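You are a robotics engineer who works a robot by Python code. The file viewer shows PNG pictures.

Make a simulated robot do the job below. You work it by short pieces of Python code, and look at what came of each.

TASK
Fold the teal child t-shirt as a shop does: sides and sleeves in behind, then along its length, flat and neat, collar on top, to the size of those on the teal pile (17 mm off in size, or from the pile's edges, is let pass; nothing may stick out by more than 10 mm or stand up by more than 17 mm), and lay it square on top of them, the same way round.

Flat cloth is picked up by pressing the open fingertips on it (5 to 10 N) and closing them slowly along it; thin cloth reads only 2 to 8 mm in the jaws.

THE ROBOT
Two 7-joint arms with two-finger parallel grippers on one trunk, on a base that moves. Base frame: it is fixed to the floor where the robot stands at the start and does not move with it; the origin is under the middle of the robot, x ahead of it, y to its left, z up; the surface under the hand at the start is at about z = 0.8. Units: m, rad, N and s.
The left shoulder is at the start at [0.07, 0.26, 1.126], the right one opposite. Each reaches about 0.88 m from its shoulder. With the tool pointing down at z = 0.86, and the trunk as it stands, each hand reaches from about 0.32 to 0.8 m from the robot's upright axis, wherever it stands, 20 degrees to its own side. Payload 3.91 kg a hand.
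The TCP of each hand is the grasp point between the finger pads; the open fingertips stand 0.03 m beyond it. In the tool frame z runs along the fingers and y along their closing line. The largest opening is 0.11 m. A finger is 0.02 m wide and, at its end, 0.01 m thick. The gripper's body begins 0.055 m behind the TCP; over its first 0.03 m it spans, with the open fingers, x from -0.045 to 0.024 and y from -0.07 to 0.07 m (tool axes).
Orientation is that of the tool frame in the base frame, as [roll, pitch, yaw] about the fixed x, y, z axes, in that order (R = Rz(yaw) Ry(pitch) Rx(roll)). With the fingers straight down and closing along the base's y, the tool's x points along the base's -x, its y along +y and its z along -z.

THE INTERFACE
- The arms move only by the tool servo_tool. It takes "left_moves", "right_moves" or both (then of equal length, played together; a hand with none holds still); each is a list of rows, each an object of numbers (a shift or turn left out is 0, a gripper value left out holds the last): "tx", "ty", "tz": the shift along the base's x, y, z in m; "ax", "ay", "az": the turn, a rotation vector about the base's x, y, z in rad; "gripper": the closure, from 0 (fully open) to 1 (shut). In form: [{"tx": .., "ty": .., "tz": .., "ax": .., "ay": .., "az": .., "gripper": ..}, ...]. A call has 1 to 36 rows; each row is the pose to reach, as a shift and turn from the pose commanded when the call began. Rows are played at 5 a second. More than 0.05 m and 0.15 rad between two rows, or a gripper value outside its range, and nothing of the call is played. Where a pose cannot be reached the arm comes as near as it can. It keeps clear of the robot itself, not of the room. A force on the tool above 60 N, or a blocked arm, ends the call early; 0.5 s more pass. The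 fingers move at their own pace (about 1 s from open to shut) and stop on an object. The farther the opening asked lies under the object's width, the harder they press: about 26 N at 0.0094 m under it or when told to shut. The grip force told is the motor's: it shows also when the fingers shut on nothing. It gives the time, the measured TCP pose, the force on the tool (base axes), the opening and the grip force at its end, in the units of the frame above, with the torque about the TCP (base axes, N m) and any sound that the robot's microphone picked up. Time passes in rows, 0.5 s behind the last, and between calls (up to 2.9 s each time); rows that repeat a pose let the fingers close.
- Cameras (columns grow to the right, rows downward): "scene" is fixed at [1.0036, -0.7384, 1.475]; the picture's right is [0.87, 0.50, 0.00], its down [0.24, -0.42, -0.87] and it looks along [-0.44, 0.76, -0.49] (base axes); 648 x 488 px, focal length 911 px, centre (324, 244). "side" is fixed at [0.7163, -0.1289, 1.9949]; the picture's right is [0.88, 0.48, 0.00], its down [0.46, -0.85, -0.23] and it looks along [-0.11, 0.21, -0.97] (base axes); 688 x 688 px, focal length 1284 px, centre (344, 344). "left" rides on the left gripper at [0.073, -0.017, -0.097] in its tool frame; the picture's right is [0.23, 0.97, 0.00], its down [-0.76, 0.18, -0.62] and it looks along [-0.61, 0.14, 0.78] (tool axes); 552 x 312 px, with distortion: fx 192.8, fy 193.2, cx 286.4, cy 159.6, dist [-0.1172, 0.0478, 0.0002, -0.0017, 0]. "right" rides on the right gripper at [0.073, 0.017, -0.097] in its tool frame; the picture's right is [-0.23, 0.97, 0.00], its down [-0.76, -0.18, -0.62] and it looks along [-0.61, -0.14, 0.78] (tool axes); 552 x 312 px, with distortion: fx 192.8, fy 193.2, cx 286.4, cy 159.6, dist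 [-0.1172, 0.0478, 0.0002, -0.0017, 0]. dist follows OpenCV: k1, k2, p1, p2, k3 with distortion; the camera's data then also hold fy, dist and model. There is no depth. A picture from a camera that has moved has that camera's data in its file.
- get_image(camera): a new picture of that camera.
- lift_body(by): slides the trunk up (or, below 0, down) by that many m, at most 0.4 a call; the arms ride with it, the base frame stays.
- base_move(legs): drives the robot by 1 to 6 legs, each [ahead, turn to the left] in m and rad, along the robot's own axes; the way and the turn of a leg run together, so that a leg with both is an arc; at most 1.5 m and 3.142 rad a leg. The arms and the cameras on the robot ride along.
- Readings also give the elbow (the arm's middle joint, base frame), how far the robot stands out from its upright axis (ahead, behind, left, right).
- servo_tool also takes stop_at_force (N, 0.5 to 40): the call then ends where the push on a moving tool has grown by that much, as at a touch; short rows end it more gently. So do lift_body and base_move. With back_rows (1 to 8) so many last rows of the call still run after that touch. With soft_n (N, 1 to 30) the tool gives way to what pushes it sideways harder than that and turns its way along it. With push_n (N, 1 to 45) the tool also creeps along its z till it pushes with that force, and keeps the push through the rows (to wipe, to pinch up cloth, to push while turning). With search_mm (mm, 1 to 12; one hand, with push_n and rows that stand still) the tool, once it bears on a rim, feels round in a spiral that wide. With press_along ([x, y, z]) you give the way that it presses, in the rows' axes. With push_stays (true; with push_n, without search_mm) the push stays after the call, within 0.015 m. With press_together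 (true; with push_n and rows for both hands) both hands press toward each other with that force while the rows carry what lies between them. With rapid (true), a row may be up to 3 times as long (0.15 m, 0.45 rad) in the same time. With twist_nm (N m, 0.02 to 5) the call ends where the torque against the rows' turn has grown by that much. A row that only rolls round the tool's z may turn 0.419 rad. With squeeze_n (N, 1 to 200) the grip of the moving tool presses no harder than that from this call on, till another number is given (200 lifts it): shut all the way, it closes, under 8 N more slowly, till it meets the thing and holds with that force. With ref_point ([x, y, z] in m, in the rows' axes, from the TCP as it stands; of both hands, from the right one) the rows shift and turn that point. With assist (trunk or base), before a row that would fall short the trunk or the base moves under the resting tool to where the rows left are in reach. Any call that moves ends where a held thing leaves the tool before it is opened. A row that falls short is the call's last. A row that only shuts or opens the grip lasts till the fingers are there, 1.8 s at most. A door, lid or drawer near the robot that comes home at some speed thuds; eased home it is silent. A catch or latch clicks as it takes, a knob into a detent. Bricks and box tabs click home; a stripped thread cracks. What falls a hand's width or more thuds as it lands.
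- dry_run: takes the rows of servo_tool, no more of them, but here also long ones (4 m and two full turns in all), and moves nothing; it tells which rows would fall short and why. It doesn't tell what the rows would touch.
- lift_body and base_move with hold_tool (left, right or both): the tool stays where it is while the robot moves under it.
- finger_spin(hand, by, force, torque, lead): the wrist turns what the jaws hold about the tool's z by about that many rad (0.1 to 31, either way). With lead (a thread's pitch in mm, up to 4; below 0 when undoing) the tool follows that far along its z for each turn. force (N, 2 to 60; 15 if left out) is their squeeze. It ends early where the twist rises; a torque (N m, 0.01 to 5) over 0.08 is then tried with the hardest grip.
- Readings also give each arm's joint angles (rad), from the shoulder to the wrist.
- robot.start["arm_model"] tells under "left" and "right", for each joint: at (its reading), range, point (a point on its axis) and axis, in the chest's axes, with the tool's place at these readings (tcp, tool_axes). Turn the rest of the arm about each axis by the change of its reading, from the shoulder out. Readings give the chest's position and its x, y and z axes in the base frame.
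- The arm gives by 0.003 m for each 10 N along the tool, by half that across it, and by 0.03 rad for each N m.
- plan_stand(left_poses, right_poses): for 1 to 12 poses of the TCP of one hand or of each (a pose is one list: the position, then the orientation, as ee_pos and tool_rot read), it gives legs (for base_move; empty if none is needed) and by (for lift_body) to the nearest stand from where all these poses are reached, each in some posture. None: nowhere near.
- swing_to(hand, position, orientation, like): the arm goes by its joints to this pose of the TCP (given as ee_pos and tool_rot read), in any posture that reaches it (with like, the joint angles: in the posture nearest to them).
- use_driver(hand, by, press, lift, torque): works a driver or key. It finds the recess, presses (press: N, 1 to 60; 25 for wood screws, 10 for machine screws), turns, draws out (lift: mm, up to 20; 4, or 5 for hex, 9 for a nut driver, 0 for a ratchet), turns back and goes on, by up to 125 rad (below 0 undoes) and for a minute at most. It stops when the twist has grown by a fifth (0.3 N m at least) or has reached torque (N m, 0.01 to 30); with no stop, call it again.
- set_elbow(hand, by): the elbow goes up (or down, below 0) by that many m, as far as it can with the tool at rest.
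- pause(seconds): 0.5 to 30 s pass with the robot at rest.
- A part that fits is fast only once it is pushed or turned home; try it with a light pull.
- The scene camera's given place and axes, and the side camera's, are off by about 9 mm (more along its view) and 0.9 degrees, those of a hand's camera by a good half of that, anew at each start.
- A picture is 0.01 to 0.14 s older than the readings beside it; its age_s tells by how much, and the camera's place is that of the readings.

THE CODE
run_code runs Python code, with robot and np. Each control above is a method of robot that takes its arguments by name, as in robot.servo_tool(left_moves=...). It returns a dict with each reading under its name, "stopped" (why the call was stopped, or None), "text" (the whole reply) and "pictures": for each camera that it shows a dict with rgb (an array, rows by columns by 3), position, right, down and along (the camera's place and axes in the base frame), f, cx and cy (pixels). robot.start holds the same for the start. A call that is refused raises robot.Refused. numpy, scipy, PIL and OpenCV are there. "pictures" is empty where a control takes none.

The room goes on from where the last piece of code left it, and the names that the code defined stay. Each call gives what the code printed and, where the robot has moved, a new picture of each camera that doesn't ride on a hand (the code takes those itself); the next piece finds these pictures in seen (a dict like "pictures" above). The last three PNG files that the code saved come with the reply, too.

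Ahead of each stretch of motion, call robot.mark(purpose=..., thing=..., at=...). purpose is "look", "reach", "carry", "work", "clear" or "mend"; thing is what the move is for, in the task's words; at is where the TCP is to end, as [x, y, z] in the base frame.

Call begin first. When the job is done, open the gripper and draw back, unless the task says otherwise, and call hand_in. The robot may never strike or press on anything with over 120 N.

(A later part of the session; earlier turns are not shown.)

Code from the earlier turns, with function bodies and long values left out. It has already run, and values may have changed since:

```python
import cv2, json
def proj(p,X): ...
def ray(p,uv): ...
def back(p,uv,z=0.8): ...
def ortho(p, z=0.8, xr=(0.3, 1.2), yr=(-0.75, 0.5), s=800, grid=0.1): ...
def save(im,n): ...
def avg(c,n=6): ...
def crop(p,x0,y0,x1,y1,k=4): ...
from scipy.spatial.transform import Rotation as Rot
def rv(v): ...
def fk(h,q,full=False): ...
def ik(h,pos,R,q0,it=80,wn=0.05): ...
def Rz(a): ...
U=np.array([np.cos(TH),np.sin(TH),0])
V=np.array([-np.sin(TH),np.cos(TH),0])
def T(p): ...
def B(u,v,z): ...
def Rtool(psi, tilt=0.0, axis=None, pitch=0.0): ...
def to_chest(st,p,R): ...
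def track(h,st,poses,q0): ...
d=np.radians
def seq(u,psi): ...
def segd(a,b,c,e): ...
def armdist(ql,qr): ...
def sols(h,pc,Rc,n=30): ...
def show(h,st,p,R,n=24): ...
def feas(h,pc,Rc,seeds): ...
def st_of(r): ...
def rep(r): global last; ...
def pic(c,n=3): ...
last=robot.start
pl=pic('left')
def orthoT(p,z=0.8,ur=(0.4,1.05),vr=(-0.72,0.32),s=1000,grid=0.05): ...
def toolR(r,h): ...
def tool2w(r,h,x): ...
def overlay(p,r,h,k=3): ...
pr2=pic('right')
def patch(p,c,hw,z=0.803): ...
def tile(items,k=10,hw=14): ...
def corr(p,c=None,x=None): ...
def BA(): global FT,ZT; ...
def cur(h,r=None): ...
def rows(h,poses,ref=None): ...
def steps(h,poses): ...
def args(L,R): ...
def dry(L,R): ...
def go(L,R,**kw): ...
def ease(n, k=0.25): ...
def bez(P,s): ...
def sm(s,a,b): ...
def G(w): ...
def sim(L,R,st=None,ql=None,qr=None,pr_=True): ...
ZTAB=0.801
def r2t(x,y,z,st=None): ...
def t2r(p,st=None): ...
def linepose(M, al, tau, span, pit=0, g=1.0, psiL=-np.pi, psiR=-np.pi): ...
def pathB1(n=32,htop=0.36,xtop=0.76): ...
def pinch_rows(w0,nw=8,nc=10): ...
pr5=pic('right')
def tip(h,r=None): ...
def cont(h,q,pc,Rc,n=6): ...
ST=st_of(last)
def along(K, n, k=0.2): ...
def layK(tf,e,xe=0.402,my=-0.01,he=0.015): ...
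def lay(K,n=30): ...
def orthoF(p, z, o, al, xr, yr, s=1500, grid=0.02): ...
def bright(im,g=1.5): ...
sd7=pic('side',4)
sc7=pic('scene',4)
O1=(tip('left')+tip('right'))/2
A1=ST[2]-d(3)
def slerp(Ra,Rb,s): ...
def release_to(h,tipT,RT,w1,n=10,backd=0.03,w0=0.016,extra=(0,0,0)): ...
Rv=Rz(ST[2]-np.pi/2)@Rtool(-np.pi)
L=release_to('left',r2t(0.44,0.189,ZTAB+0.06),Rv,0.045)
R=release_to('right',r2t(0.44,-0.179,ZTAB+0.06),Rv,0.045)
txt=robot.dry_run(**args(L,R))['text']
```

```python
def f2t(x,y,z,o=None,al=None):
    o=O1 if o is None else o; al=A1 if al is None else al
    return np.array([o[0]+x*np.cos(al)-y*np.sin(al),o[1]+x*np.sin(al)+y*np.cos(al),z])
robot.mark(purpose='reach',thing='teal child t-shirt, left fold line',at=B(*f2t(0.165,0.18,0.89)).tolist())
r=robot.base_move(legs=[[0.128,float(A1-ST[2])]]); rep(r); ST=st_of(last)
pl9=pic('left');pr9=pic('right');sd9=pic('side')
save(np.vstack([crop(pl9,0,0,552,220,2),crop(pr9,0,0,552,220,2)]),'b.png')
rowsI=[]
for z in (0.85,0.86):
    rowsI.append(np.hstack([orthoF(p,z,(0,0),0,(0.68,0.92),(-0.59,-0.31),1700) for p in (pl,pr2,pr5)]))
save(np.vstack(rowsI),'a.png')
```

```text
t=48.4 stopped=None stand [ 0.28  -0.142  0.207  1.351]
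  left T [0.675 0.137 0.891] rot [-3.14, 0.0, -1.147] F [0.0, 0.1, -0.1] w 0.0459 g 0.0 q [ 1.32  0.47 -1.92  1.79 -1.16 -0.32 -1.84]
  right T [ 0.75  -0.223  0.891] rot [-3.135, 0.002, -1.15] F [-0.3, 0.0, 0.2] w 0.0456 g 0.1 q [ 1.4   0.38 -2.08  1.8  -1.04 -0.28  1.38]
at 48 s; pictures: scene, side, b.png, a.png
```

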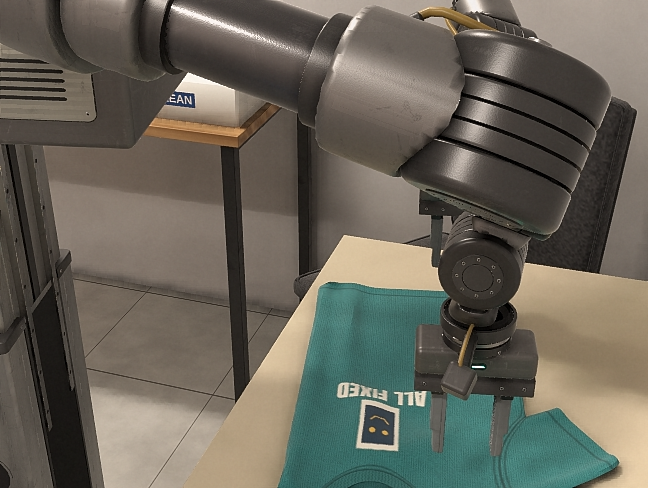

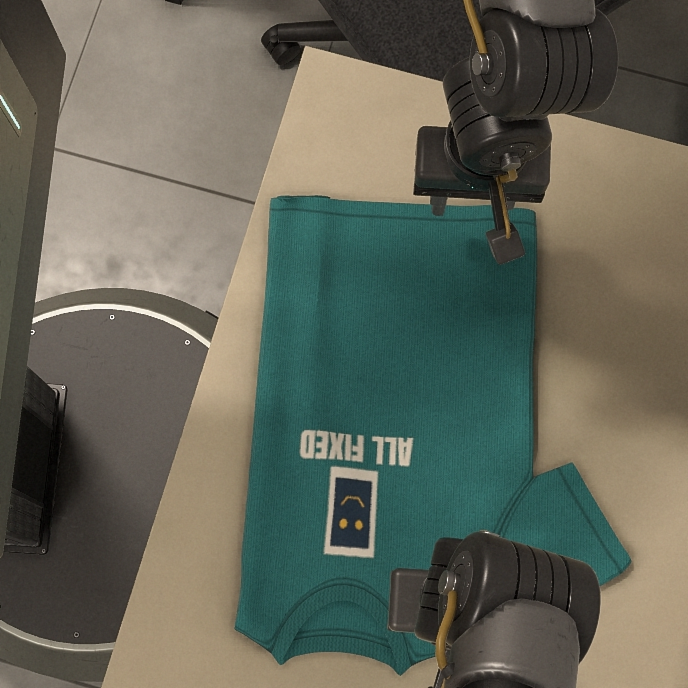

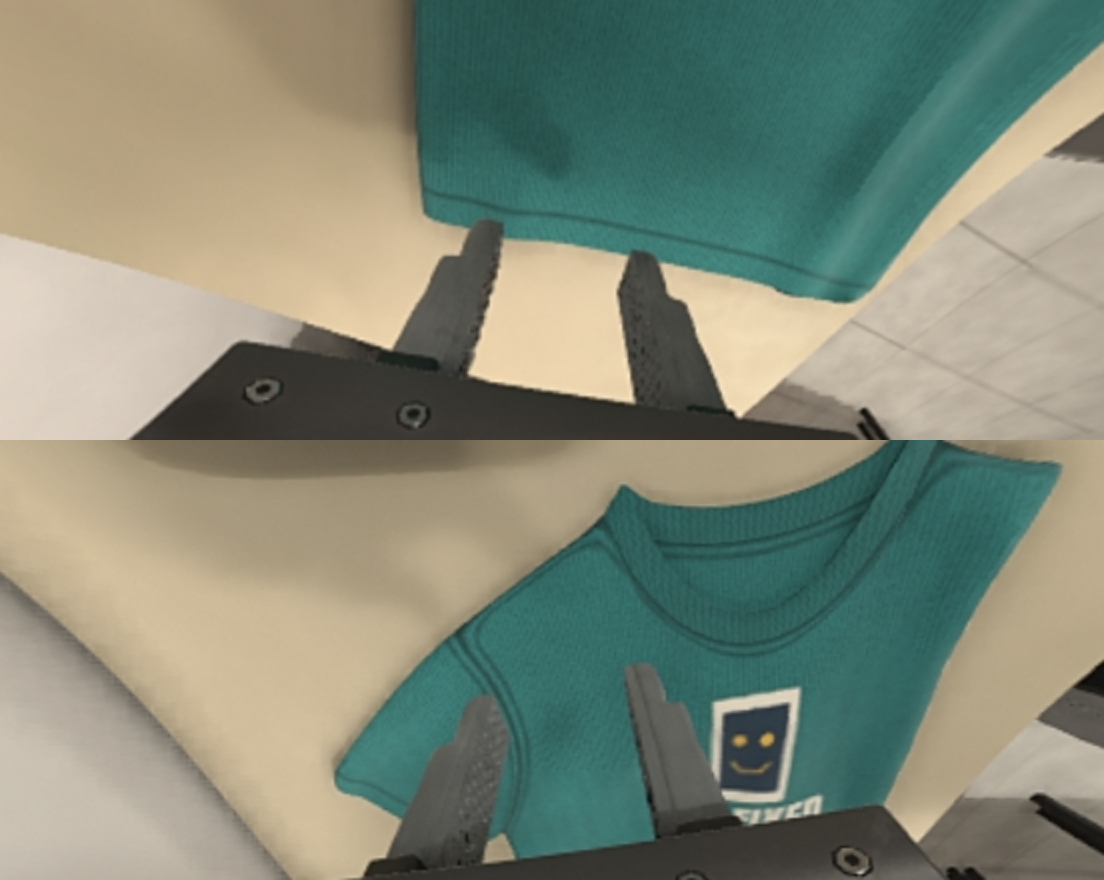

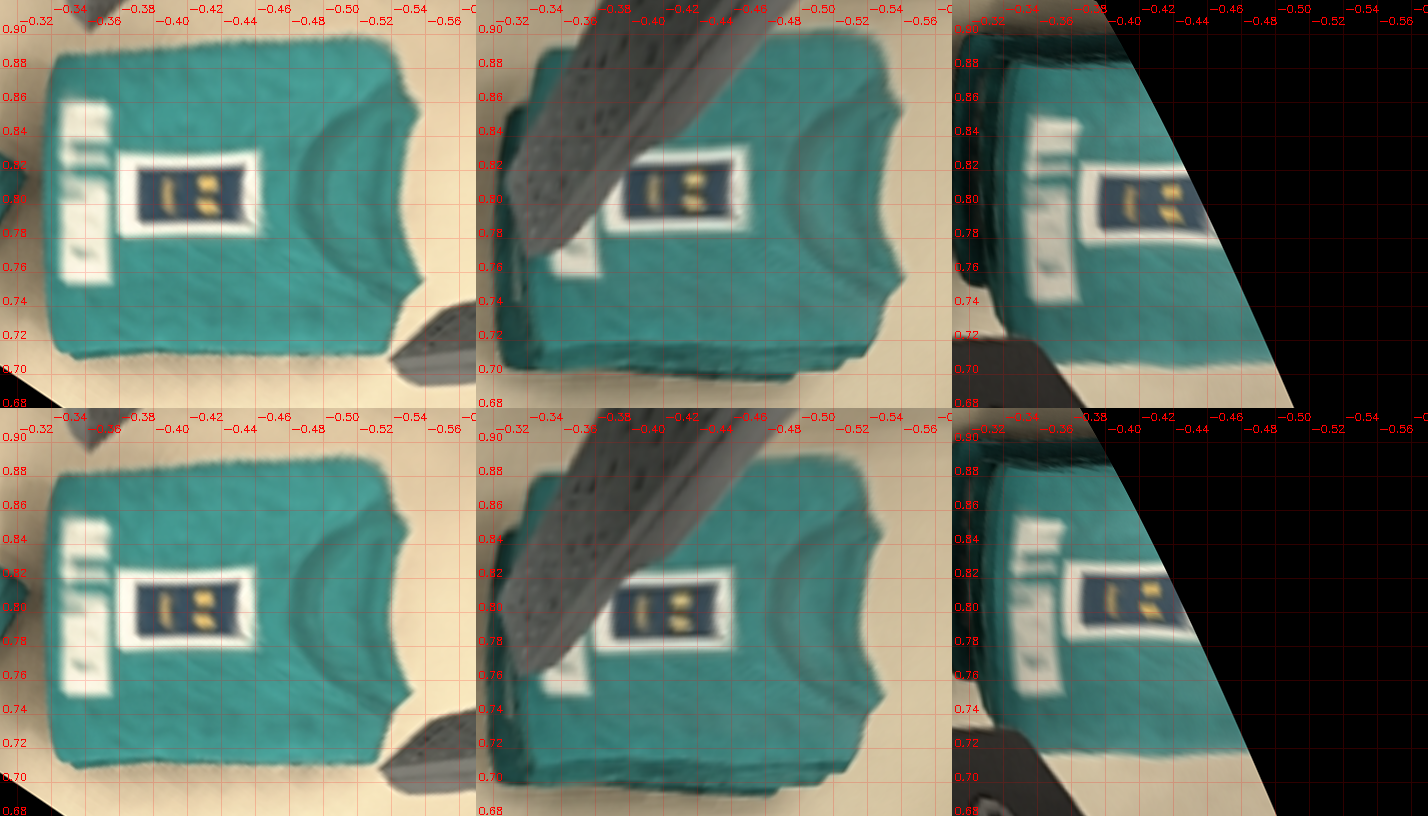

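```python
XB=0.160
Rv=Rz(A1-np.pi/2)@Rtool(-np.pi)
def line_to(h,p1,R1,n,g=None,k=0.4,mid=None):
    p0,Ra=cur(h); return [(bez([p0,p1] if mid is None else [p0]+list(mid)+[p1],s),slerp(Ra,R1,s),g) for s in ease(n,k)]
L=line_to('left',f2t(XB,0.180,0.843),Rv,4); R=line_to('right',f2t(XB,-0.188,0.843),Rv,4)
robot.mark(purpose='reach',thing='teal child t-shirt, left fold line at hem and shoulder',at=B(*L[-1][0]).tolist())
r=go(L,R)
def pinch_rows(w0,nw=6):
    ws=np.linspace(w0,0.011,7)[1:]
    return [dict(gripper=G(w0))]*nw+[dict(gripper=G(w)) for w in ws]+[dict(gripper=1.0)]*2
robot.mark(purpose='work',thing='teal child t-shirt, pinch the left fold line',at=B(*f2t(XB,0.18,0.833)).tolist())
r=robot.servo_tool(left_moves=pinch_rows(0.045),right_moves=pinch_rows(0.045),push_n=7); rep(r)
pl10=pic('left');pr10=pic('right');sd10=pic('side')
save(np.vstack([crop(pl10,0,0,552,220,2),crop(pr10,0,0,552,220,2)]),'b.png')
save(bright(orthoF(sd10,0.806,O1,A1,(-0.06,0.38),(-0.28,0.24),2000),1.4),'a.png')
```

```text
t=49.5 stopped=None stand [ 0.28  -0.142  0.207  1.351]
  left T [0.669 0.134 0.843] rot [3.142, 0.002, -1.147] F [0.2, 0.0, 0.0] w 0.0459 g 0.1 q [ 1.22  0.44 -1.95  1.69 -1.07 -0.37 -1.93]
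  right T [ 0.744 -0.226  0.842] rot [3.14, 0.0, -1.148] F [0.1, -0.3, -0.3] w 0.0456 g 0.0 q [ 1.3   0.36 -2.1   1.69 -0.97 -0.32  1.3 ]
t=58.9 stopped=None stand [ 0.28  -0.142  0.207  1.351]
  left T [0.669 0.133 0.833] rot [-3.136, 0.003, -1.148] F [0.2, -0.6, 6.8] w 0.0042 g 8.9 q [ 1.21  0.43 -1.96  1.66 -1.06 -0.38 -1.95]
  right T [ 0.744 -0.226  0.832] rot [3.136, -0.002, -1.147] F [-0.4, -1.0, 7.3] w 0.0039 g 26.2 q [ 1.28  0.36 -2.1   1.65 -0.96 -0.31  1.27]
at 59 s; pictures: scene, side, b.png, a.png
```

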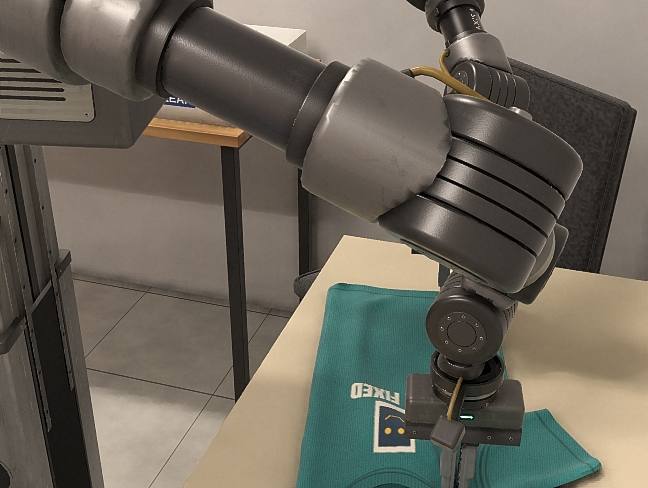

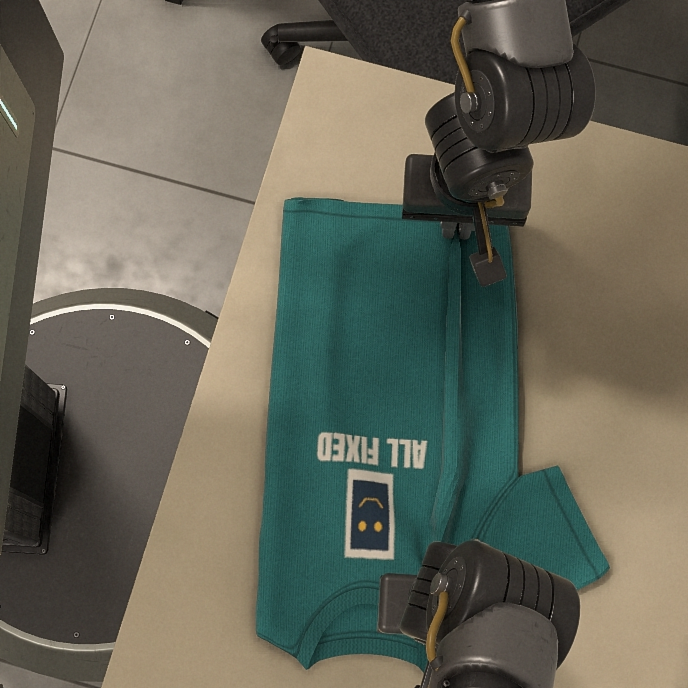

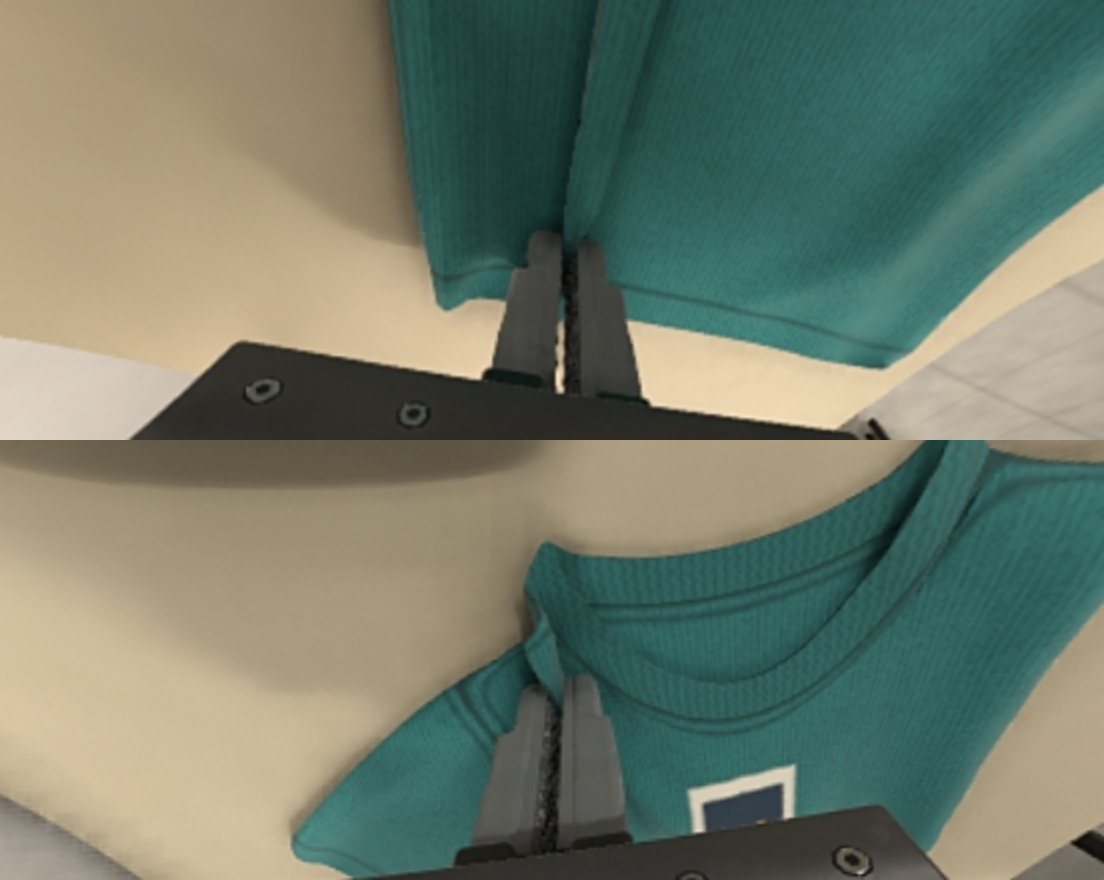

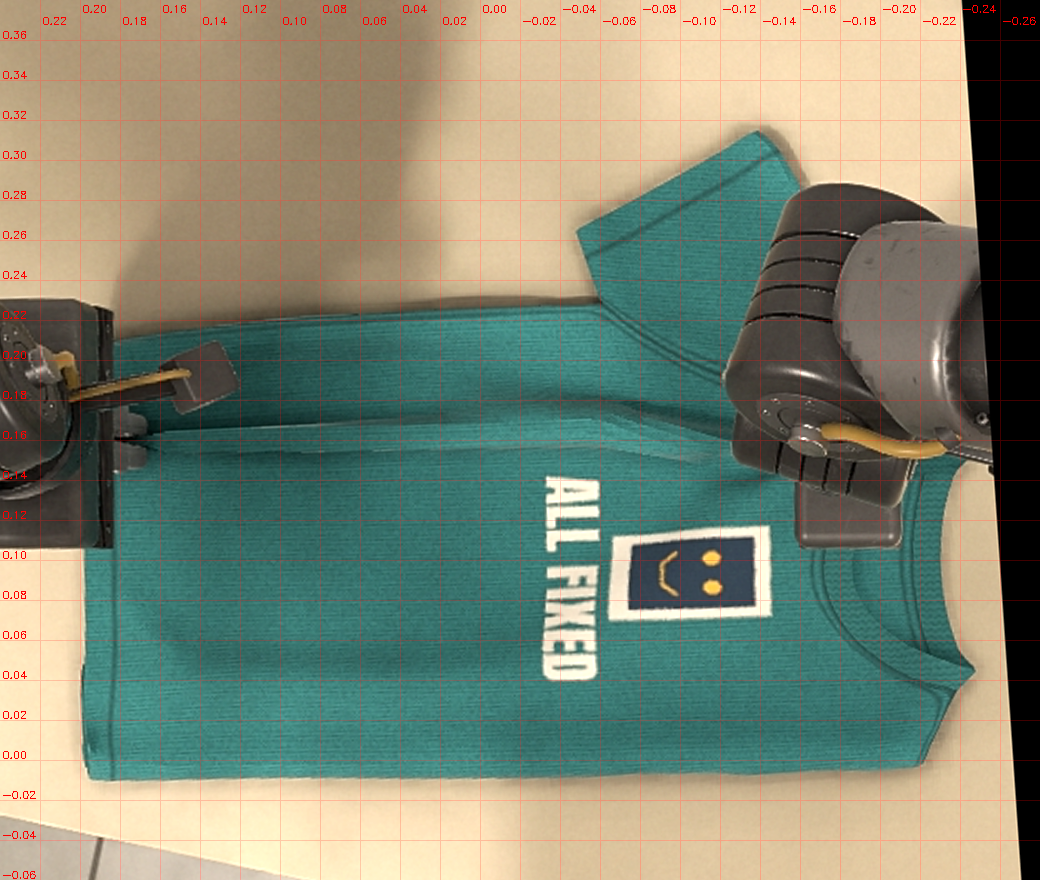

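```python
def t2f(p,o=None,al=None):
    o=O1 if o is None else o; al=A1 if al is None else al
    a,b=p[0]-o[0],p[1]-o[1]; return np.array([a*np.cos(al)+b*np.sin(al),-a*np.sin(al)+b*np.cos(al),p[2]])
fl,fr=t2f(tip('left')),t2f(tip('right')); print(fl,fr)
SP2=fl[1]-fr[1]+0.0005; YM=(fl[1]+fr[1])/2
def path2(K,n,k=0.2):
    o=[linepose(f2t(x,YM,ZTAB+h),A1-np.pi/2+e/SP2,d(t),SP2,0,1.0) for x,h,t,e in along(K,n,k)]
    return [a for a,b in o],[b for a,b in o]
K=[(0.160,0.002,0,0),(0.152,0.02,-3,0),(0.125,0.052,-10,0),(0.03,0.148,-30,0.003),(0.004,0.173,-33,0.004)]
L,R=path2(K,20,0.25)
txt=robot.dry_run(**args(L,R))['text']; print(txt,steps('left',L),steps('right',R)); a,b=sim(L,R)
K2=[(0.004,0.173,-33,0.004),(0.025,0.156,-33,0.004),(0.04,0.132,-33,0.005),(0.11,0.058,-33,0.006),(0.135,0.03,-32,0.006),(0.153,0.014,-32,0.006)]
L2,R2=path2(K2,20); _=sim(L2,R2,ql=a[-1][0],qr=b[-1][0])
print(robot.dry_run(**args(L[1::2]+L2,R[1::2]+R2))['text'])
if 'every row is in reach' in txt:
    robot.mark(purpose='work',thing='teal child t-shirt, fold the left side in behind',at=B(*L[-1][0]).tolist())
    r=go(L,R)
    pl11=pic('left');pr11=pic('right');sd11=pic('side');sc11=pic('scene')
    save(np.vstack([crop(pl11,0,0,552,220,2),crop(pr11,0,0,552,220,2)]),'b.png')
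    save(crop(sc11,200,200,648,488,3),'c.png')
```

```text
[0.161 0.179 0.803] [ 0.16  -0.188  0.802]
every row is in reach (np.float64(0.013929541988372256), 0.04325111091867911) (np.float64(0.01376153010940807), 0.04325111091867911)
Lerr 0.0 Rerr 0.0 armdist 0.367 q end [ 1.53  0.47 -2.01  2.12 -1.16  0.31 -1.53] [ 1.54  0.43 -2.01  2.1  -1.16  0.33  1.62]
Lerr 0.0 Rerr 0.0 armdist 0.367 q end [ 1.27  0.16 -2.17  1.04 -1.2   0.5  -2.23] [ 1.26  0.11 -2.16  0.96 -1.24  0.51  0.85]
every row is in reach
t=63.3 stopped=None stand [ 0.28  -0.142  0.207  1.351]
  left T [0.529 0.105 0.996] rot [2.562, -0.002, -1.141] F [0.5, -0.4, -0.3] w 0.0039 g 8.3 q [ 1.47  0.5  -1.93  2.12 -1.24  0.29 -1.54]
  right T [ 0.61  -0.255  0.997] rot [2.567, -0.002, -1.141] F [0.3, 1.5, -1.3] w 0.0039 g 26.4 q [ 1.48  0.45 -1.93  2.1  -1.24  0.3   1.62]
at 64 s; pictures: scene, side, b.png, c.png
```

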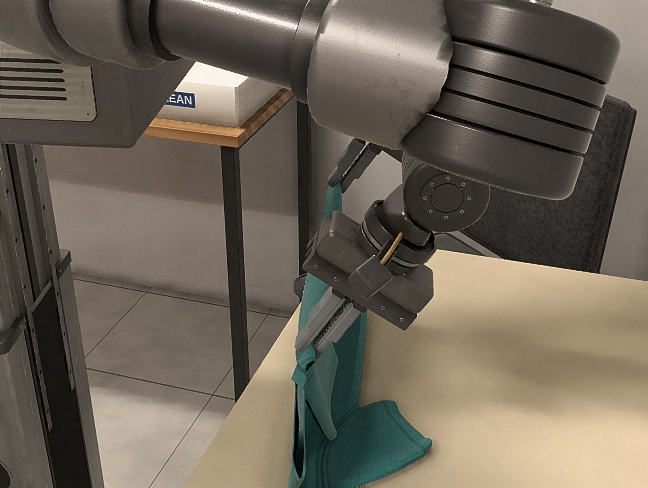

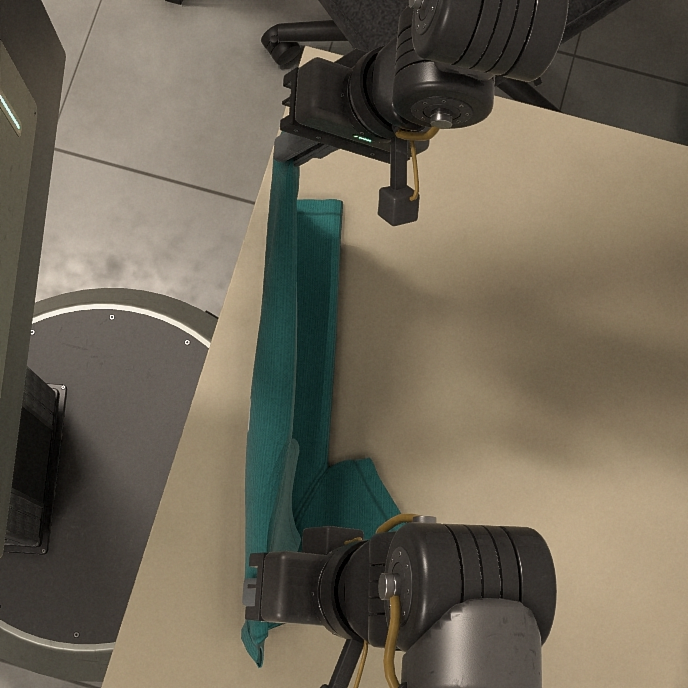

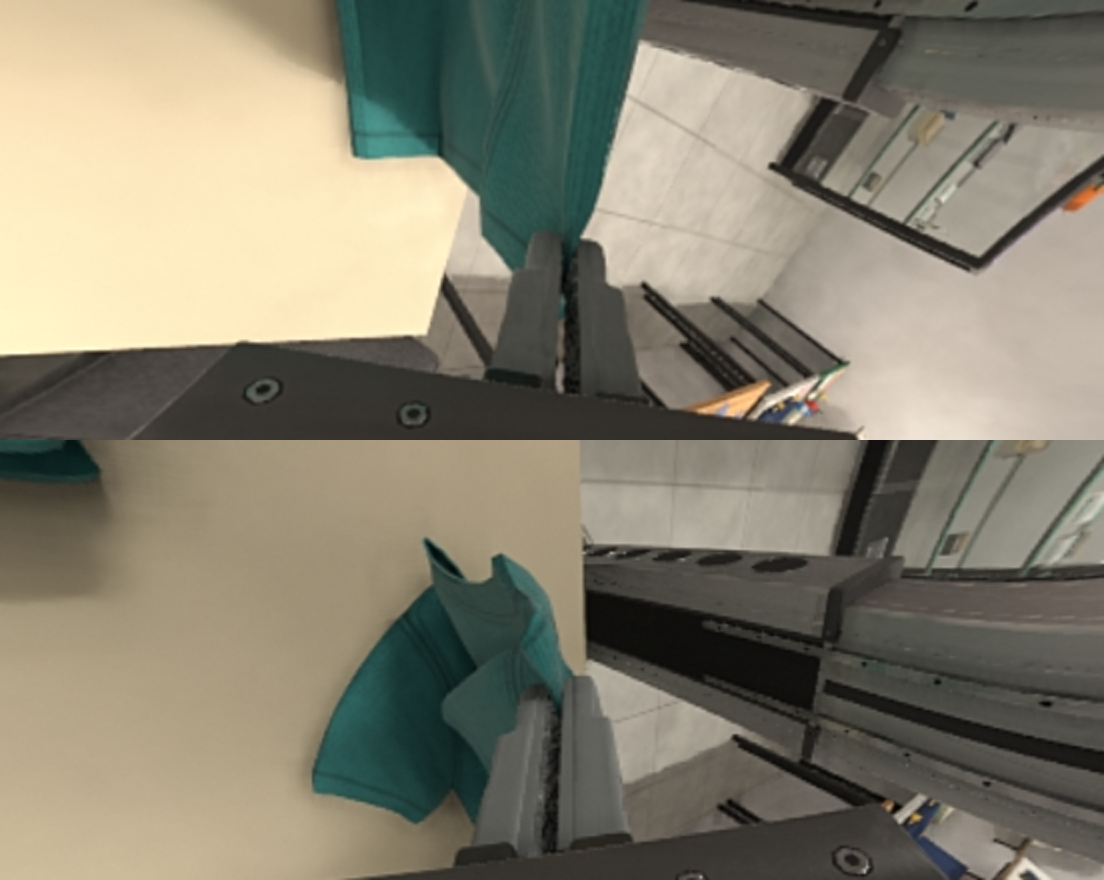

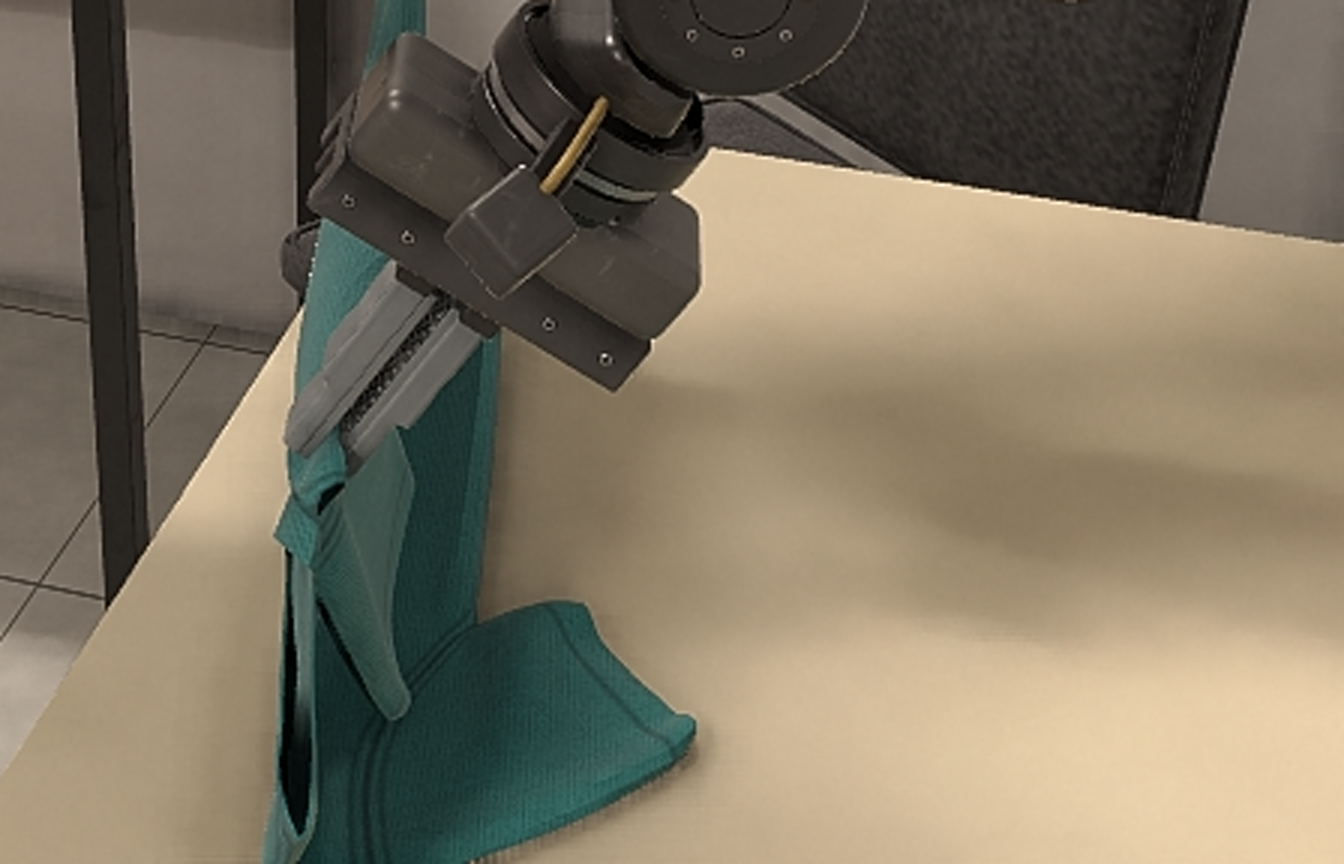

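```python
def tri(obs):
    A_=np.zeros((3,3));b_=np.zeros(3)
    for p,uv in obs:
        q=corr(p); dd=ray(q,uv)[0]; dd/=np.linalg.norm(dd); Mx=np.eye(3)-np.outer(dd,dd); A_+=Mx; b_+=Mx@q['position']
    X=np.linalg.solve(A_,b_)
    return T(X),[np.round(proj(corr(p),X)-uv,1) for p,uv in obs]
X,e=tri([(sc11,(332.5,439.2)),(pr11,(220.5,136))]); print('L sleeve tip',t2f(X),e)
X,e=tri([(sc11,(431.3,442)),(pr11,(156.5,175))]); print('R sleeve tip',t2f(X),e)
X,e=tri([(sc11,(337.5,362)),(sd11,(298,440))]); print('L sleeve low',t2f(X),e)
save(bright(orthoF(sd11,0.805,O1,A1,(-0.06,0.24),(-0.28,0.24),2000),1.4),'a.png')
save(bright(crop(pr11,140,40,310,200,6),1.5),'b.png')
save(bright(crop(sc11,270,330,450,488,6),1.4),'c.png')
```

```text
L sleeve tip [ 0.031 -0.137  0.816] [array([3.7, 0.4]), array([ 2.5, -1.2])]
R sleeve tip [ 0.136 -0.128  0.815] [array([ 1.4, -0.7]), array([ 0.8, -1. ])]
L sleeve low [ 0.025 -0.048  0.855] [array([-0.3, -0. ]), array([0.4, 0. ])]
at 64 s; pictures: a.png, b.png, c.png
```

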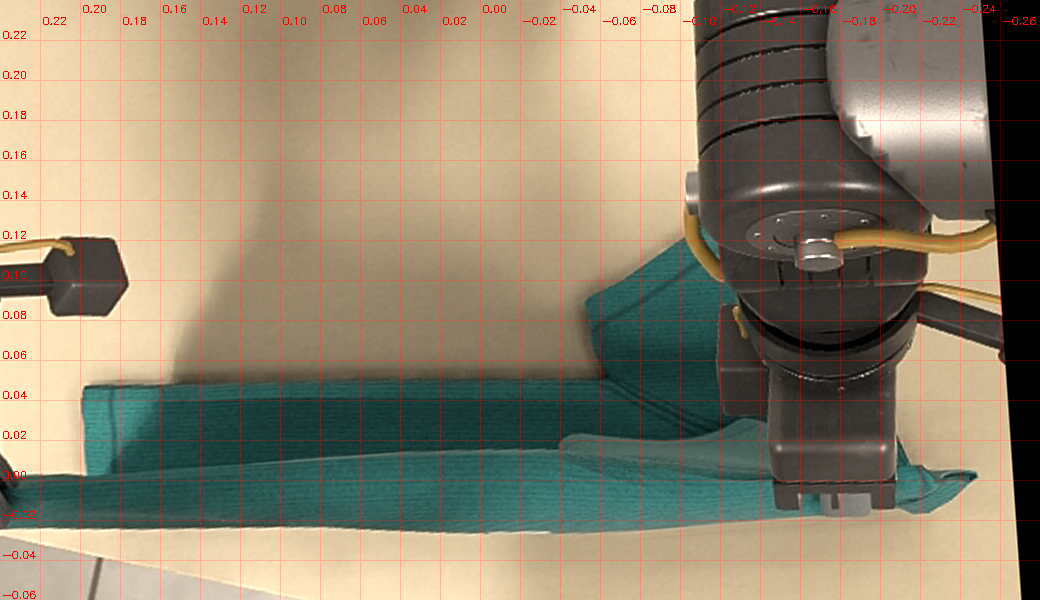

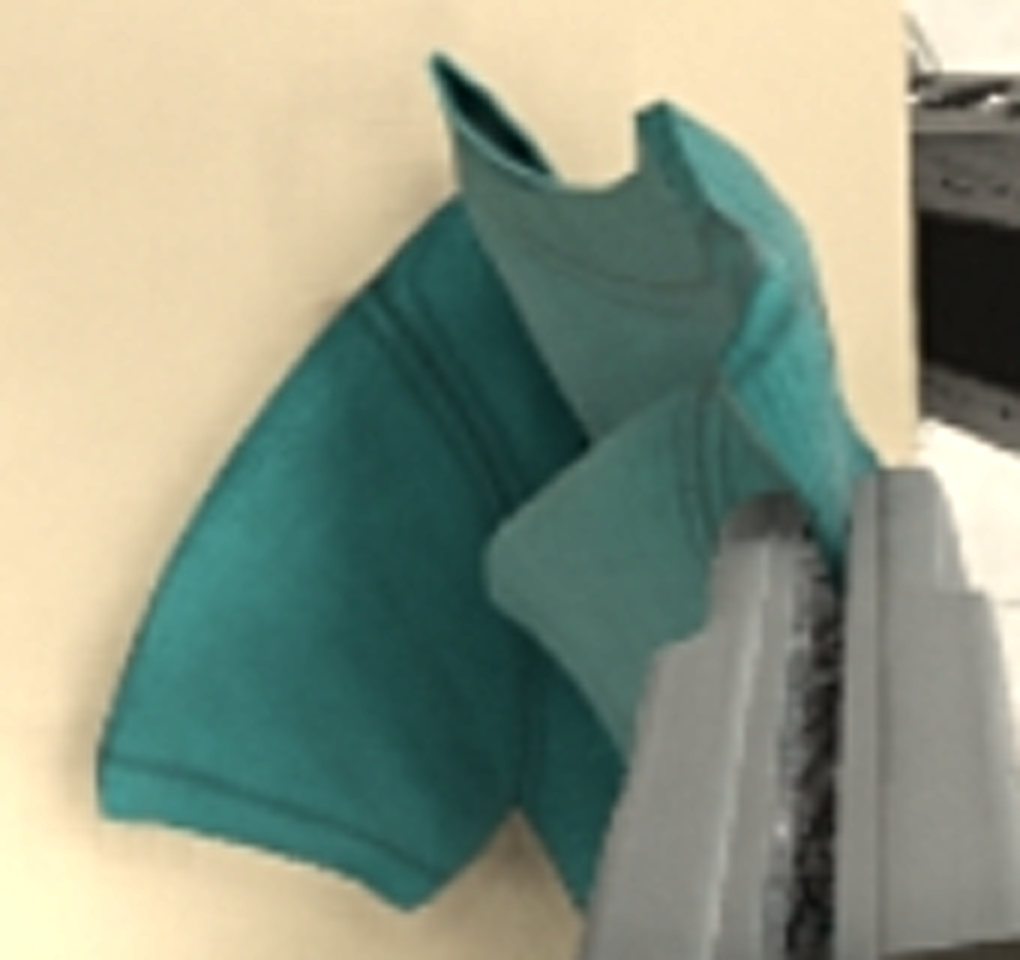

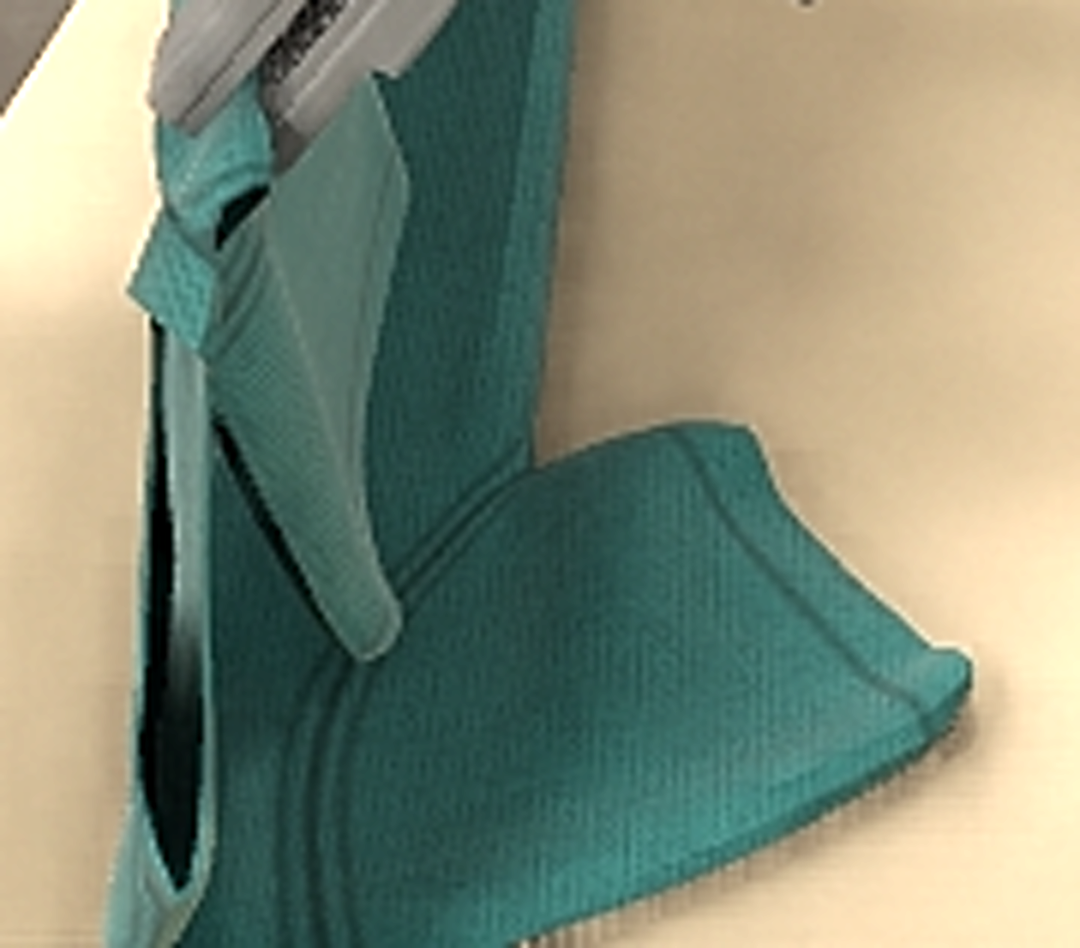

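```python
K2=[(0.004,0.173,-33,0.004),(-0.014,0.171,-33,0.004),(-0.021,0.164,-33,0.004),(-0.008,0.158,-33,0.004),(0.028,0.155,-33,0.004),(0.047,0.147,-33,0.004),(0.057,0.12,-33,0.005),(0.08,0.088,-33,0.005)]
L,R=path2(K2,20,0.15)
txt=robot.dry_run(**args(L,R))['text']; print(txt,steps('left',L),steps('right',R))
if 'every row is in reach' in txt:
    robot.mark(purpose='work',thing='teal child t-shirt, lay down with left side and sleeve in behind',at=B(*f2t(0.165,0.18,0.84)).tolist())
    r=go(L,R)
    pl12=pic('left');pr12=pic('right');sd12=pic('side');sc12=pic('scene')
    save(np.vstack([crop(pl12,0,0,552,220,2),crop(pr12,0,0,552,220,2)]),'b.png')
    save(bright(crop(sc12,250,250,520,488,4),1.4),'c.png')
```

```text
every row is in reach (np.float64(0.010511385375289463), 0.004967496698771334) (np.float64(0.010525088669704075), 0.0036481138723991656)
t=68.4 stopped=None stand [ 0.28  -0.142  0.207  1.35 ]
  left T [0.604 0.12  0.914] rot [2.56, 0.0, -1.133] F [0.0, -0.4, -0.2] w 0.0039 g 8.6 q [ 1.4   0.37 -2.07  1.65 -1.19  0.35 -1.88]
  right T [ 0.683 -0.239  0.914] rot [2.566, 0.0, -1.133] F [0.0, 1.0, -0.9] w 0.0039 g 25.8 q [ 1.39  0.33 -2.05  1.62 -1.22  0.35  1.25]
at 69 s; pictures: scene, side, b.png, c.png
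```

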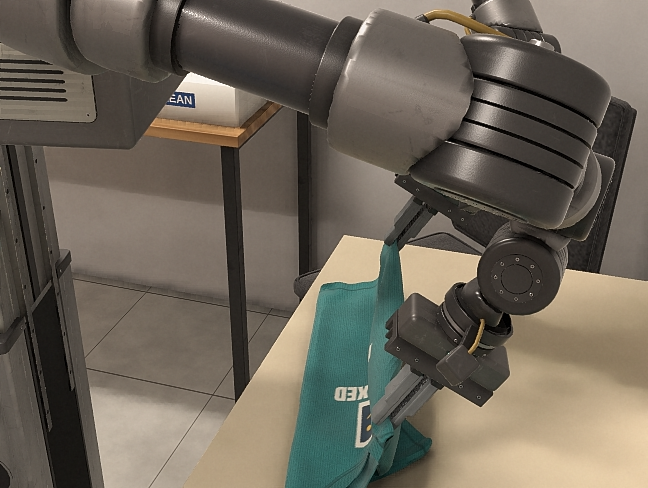

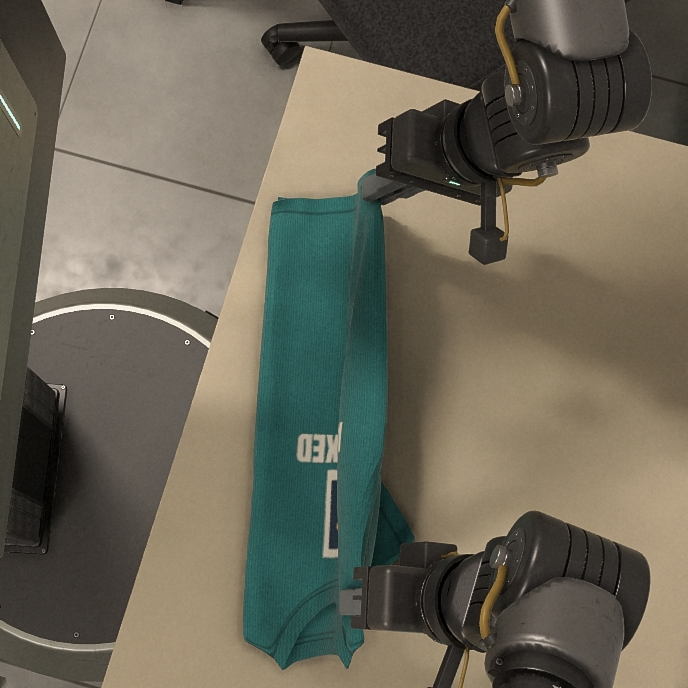

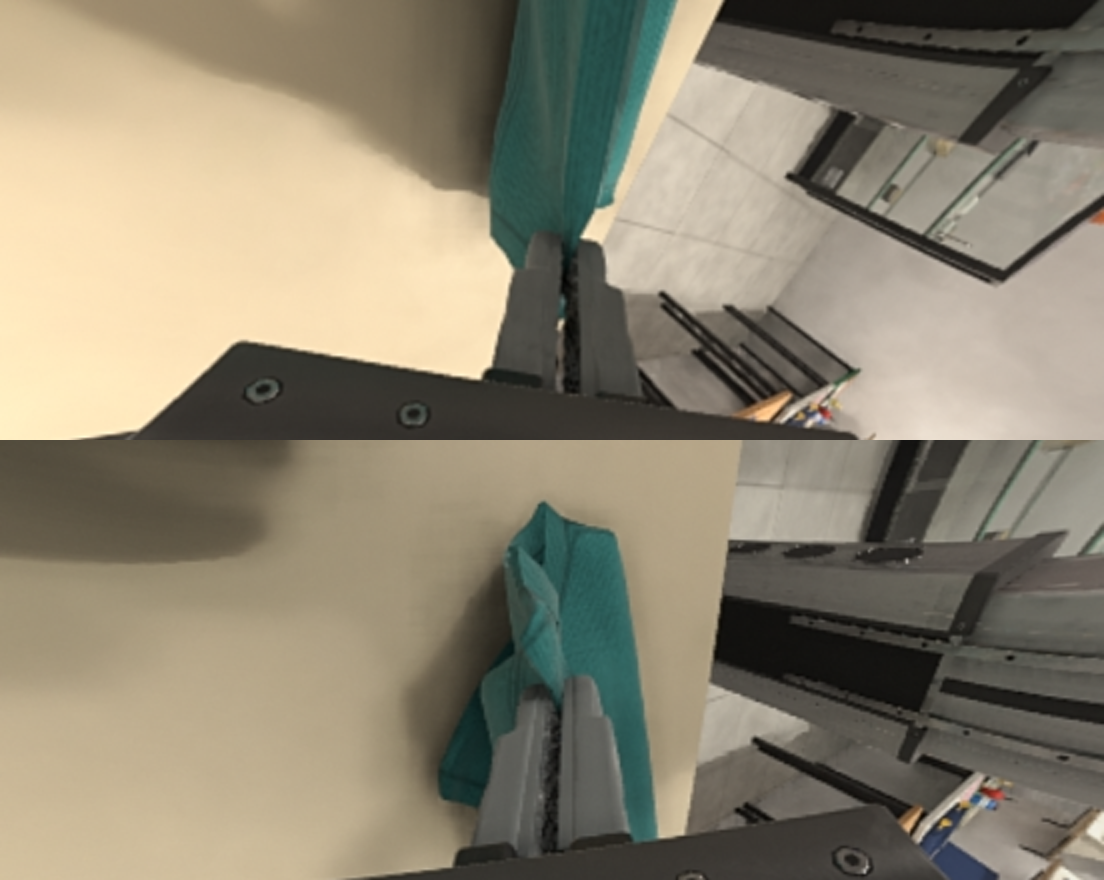

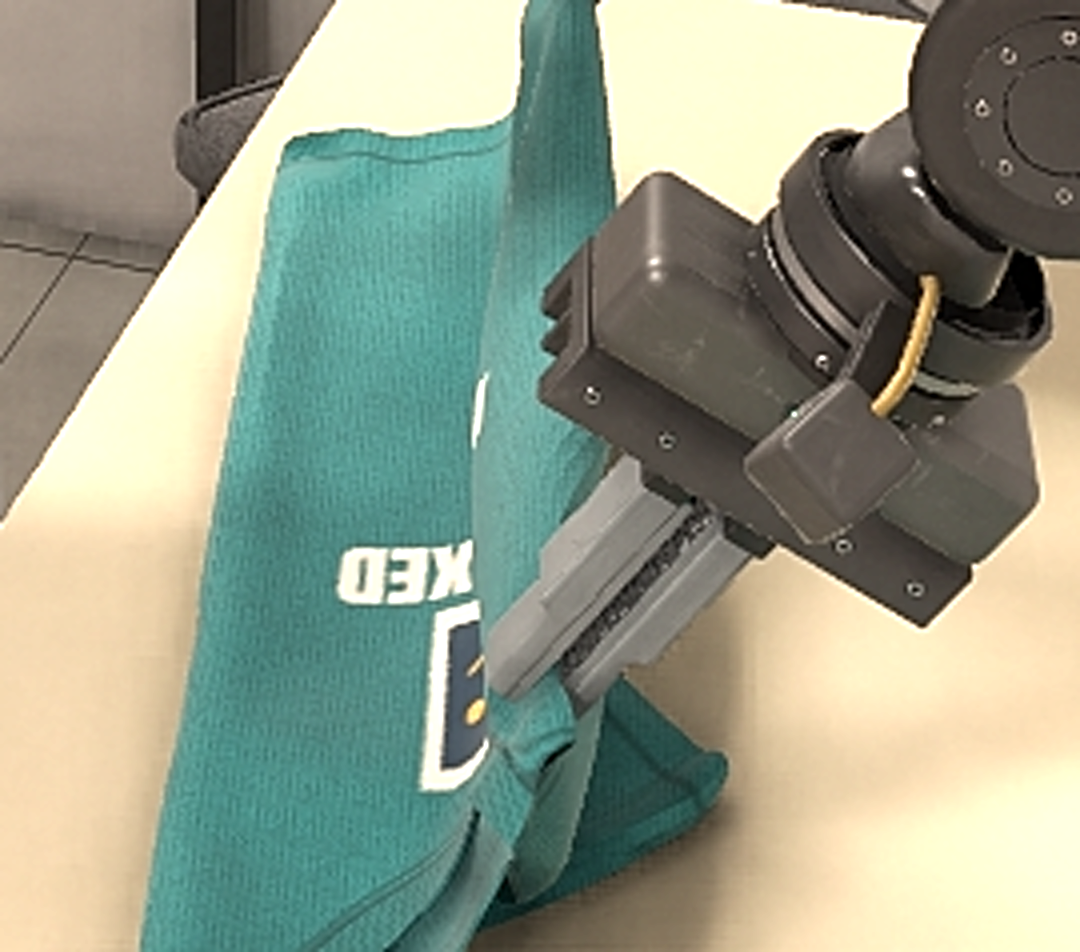

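```python
save(np.vstack([bright(orthoF(p,0.808,O1,A1,(-0.05,0.19),(-0.28,0.24),2000,0.01),1.4) for p in (sd9,sd12)]),'a.png')
save(bright(crop(pl12,220,0,340,170,6),1.4),'b.png')
save(bright(crop(sd12,330,150,430,330,5),1.6),'c.png')
print(t2f(tip('left')),t2f(tip('right')))
X,e=tri([(pl12,(245.5,117)),(sd12,(380,192))]); print(t2f(X),e)
```

```text
[0.078 0.179 0.889] [ 0.082 -0.188  0.889]
[0.083 0.197 0.834] [array([-0.5,  1.4]), array([-0.6,  1.3])]
at 69 s; pictures: a.png, b.png, c.png
```

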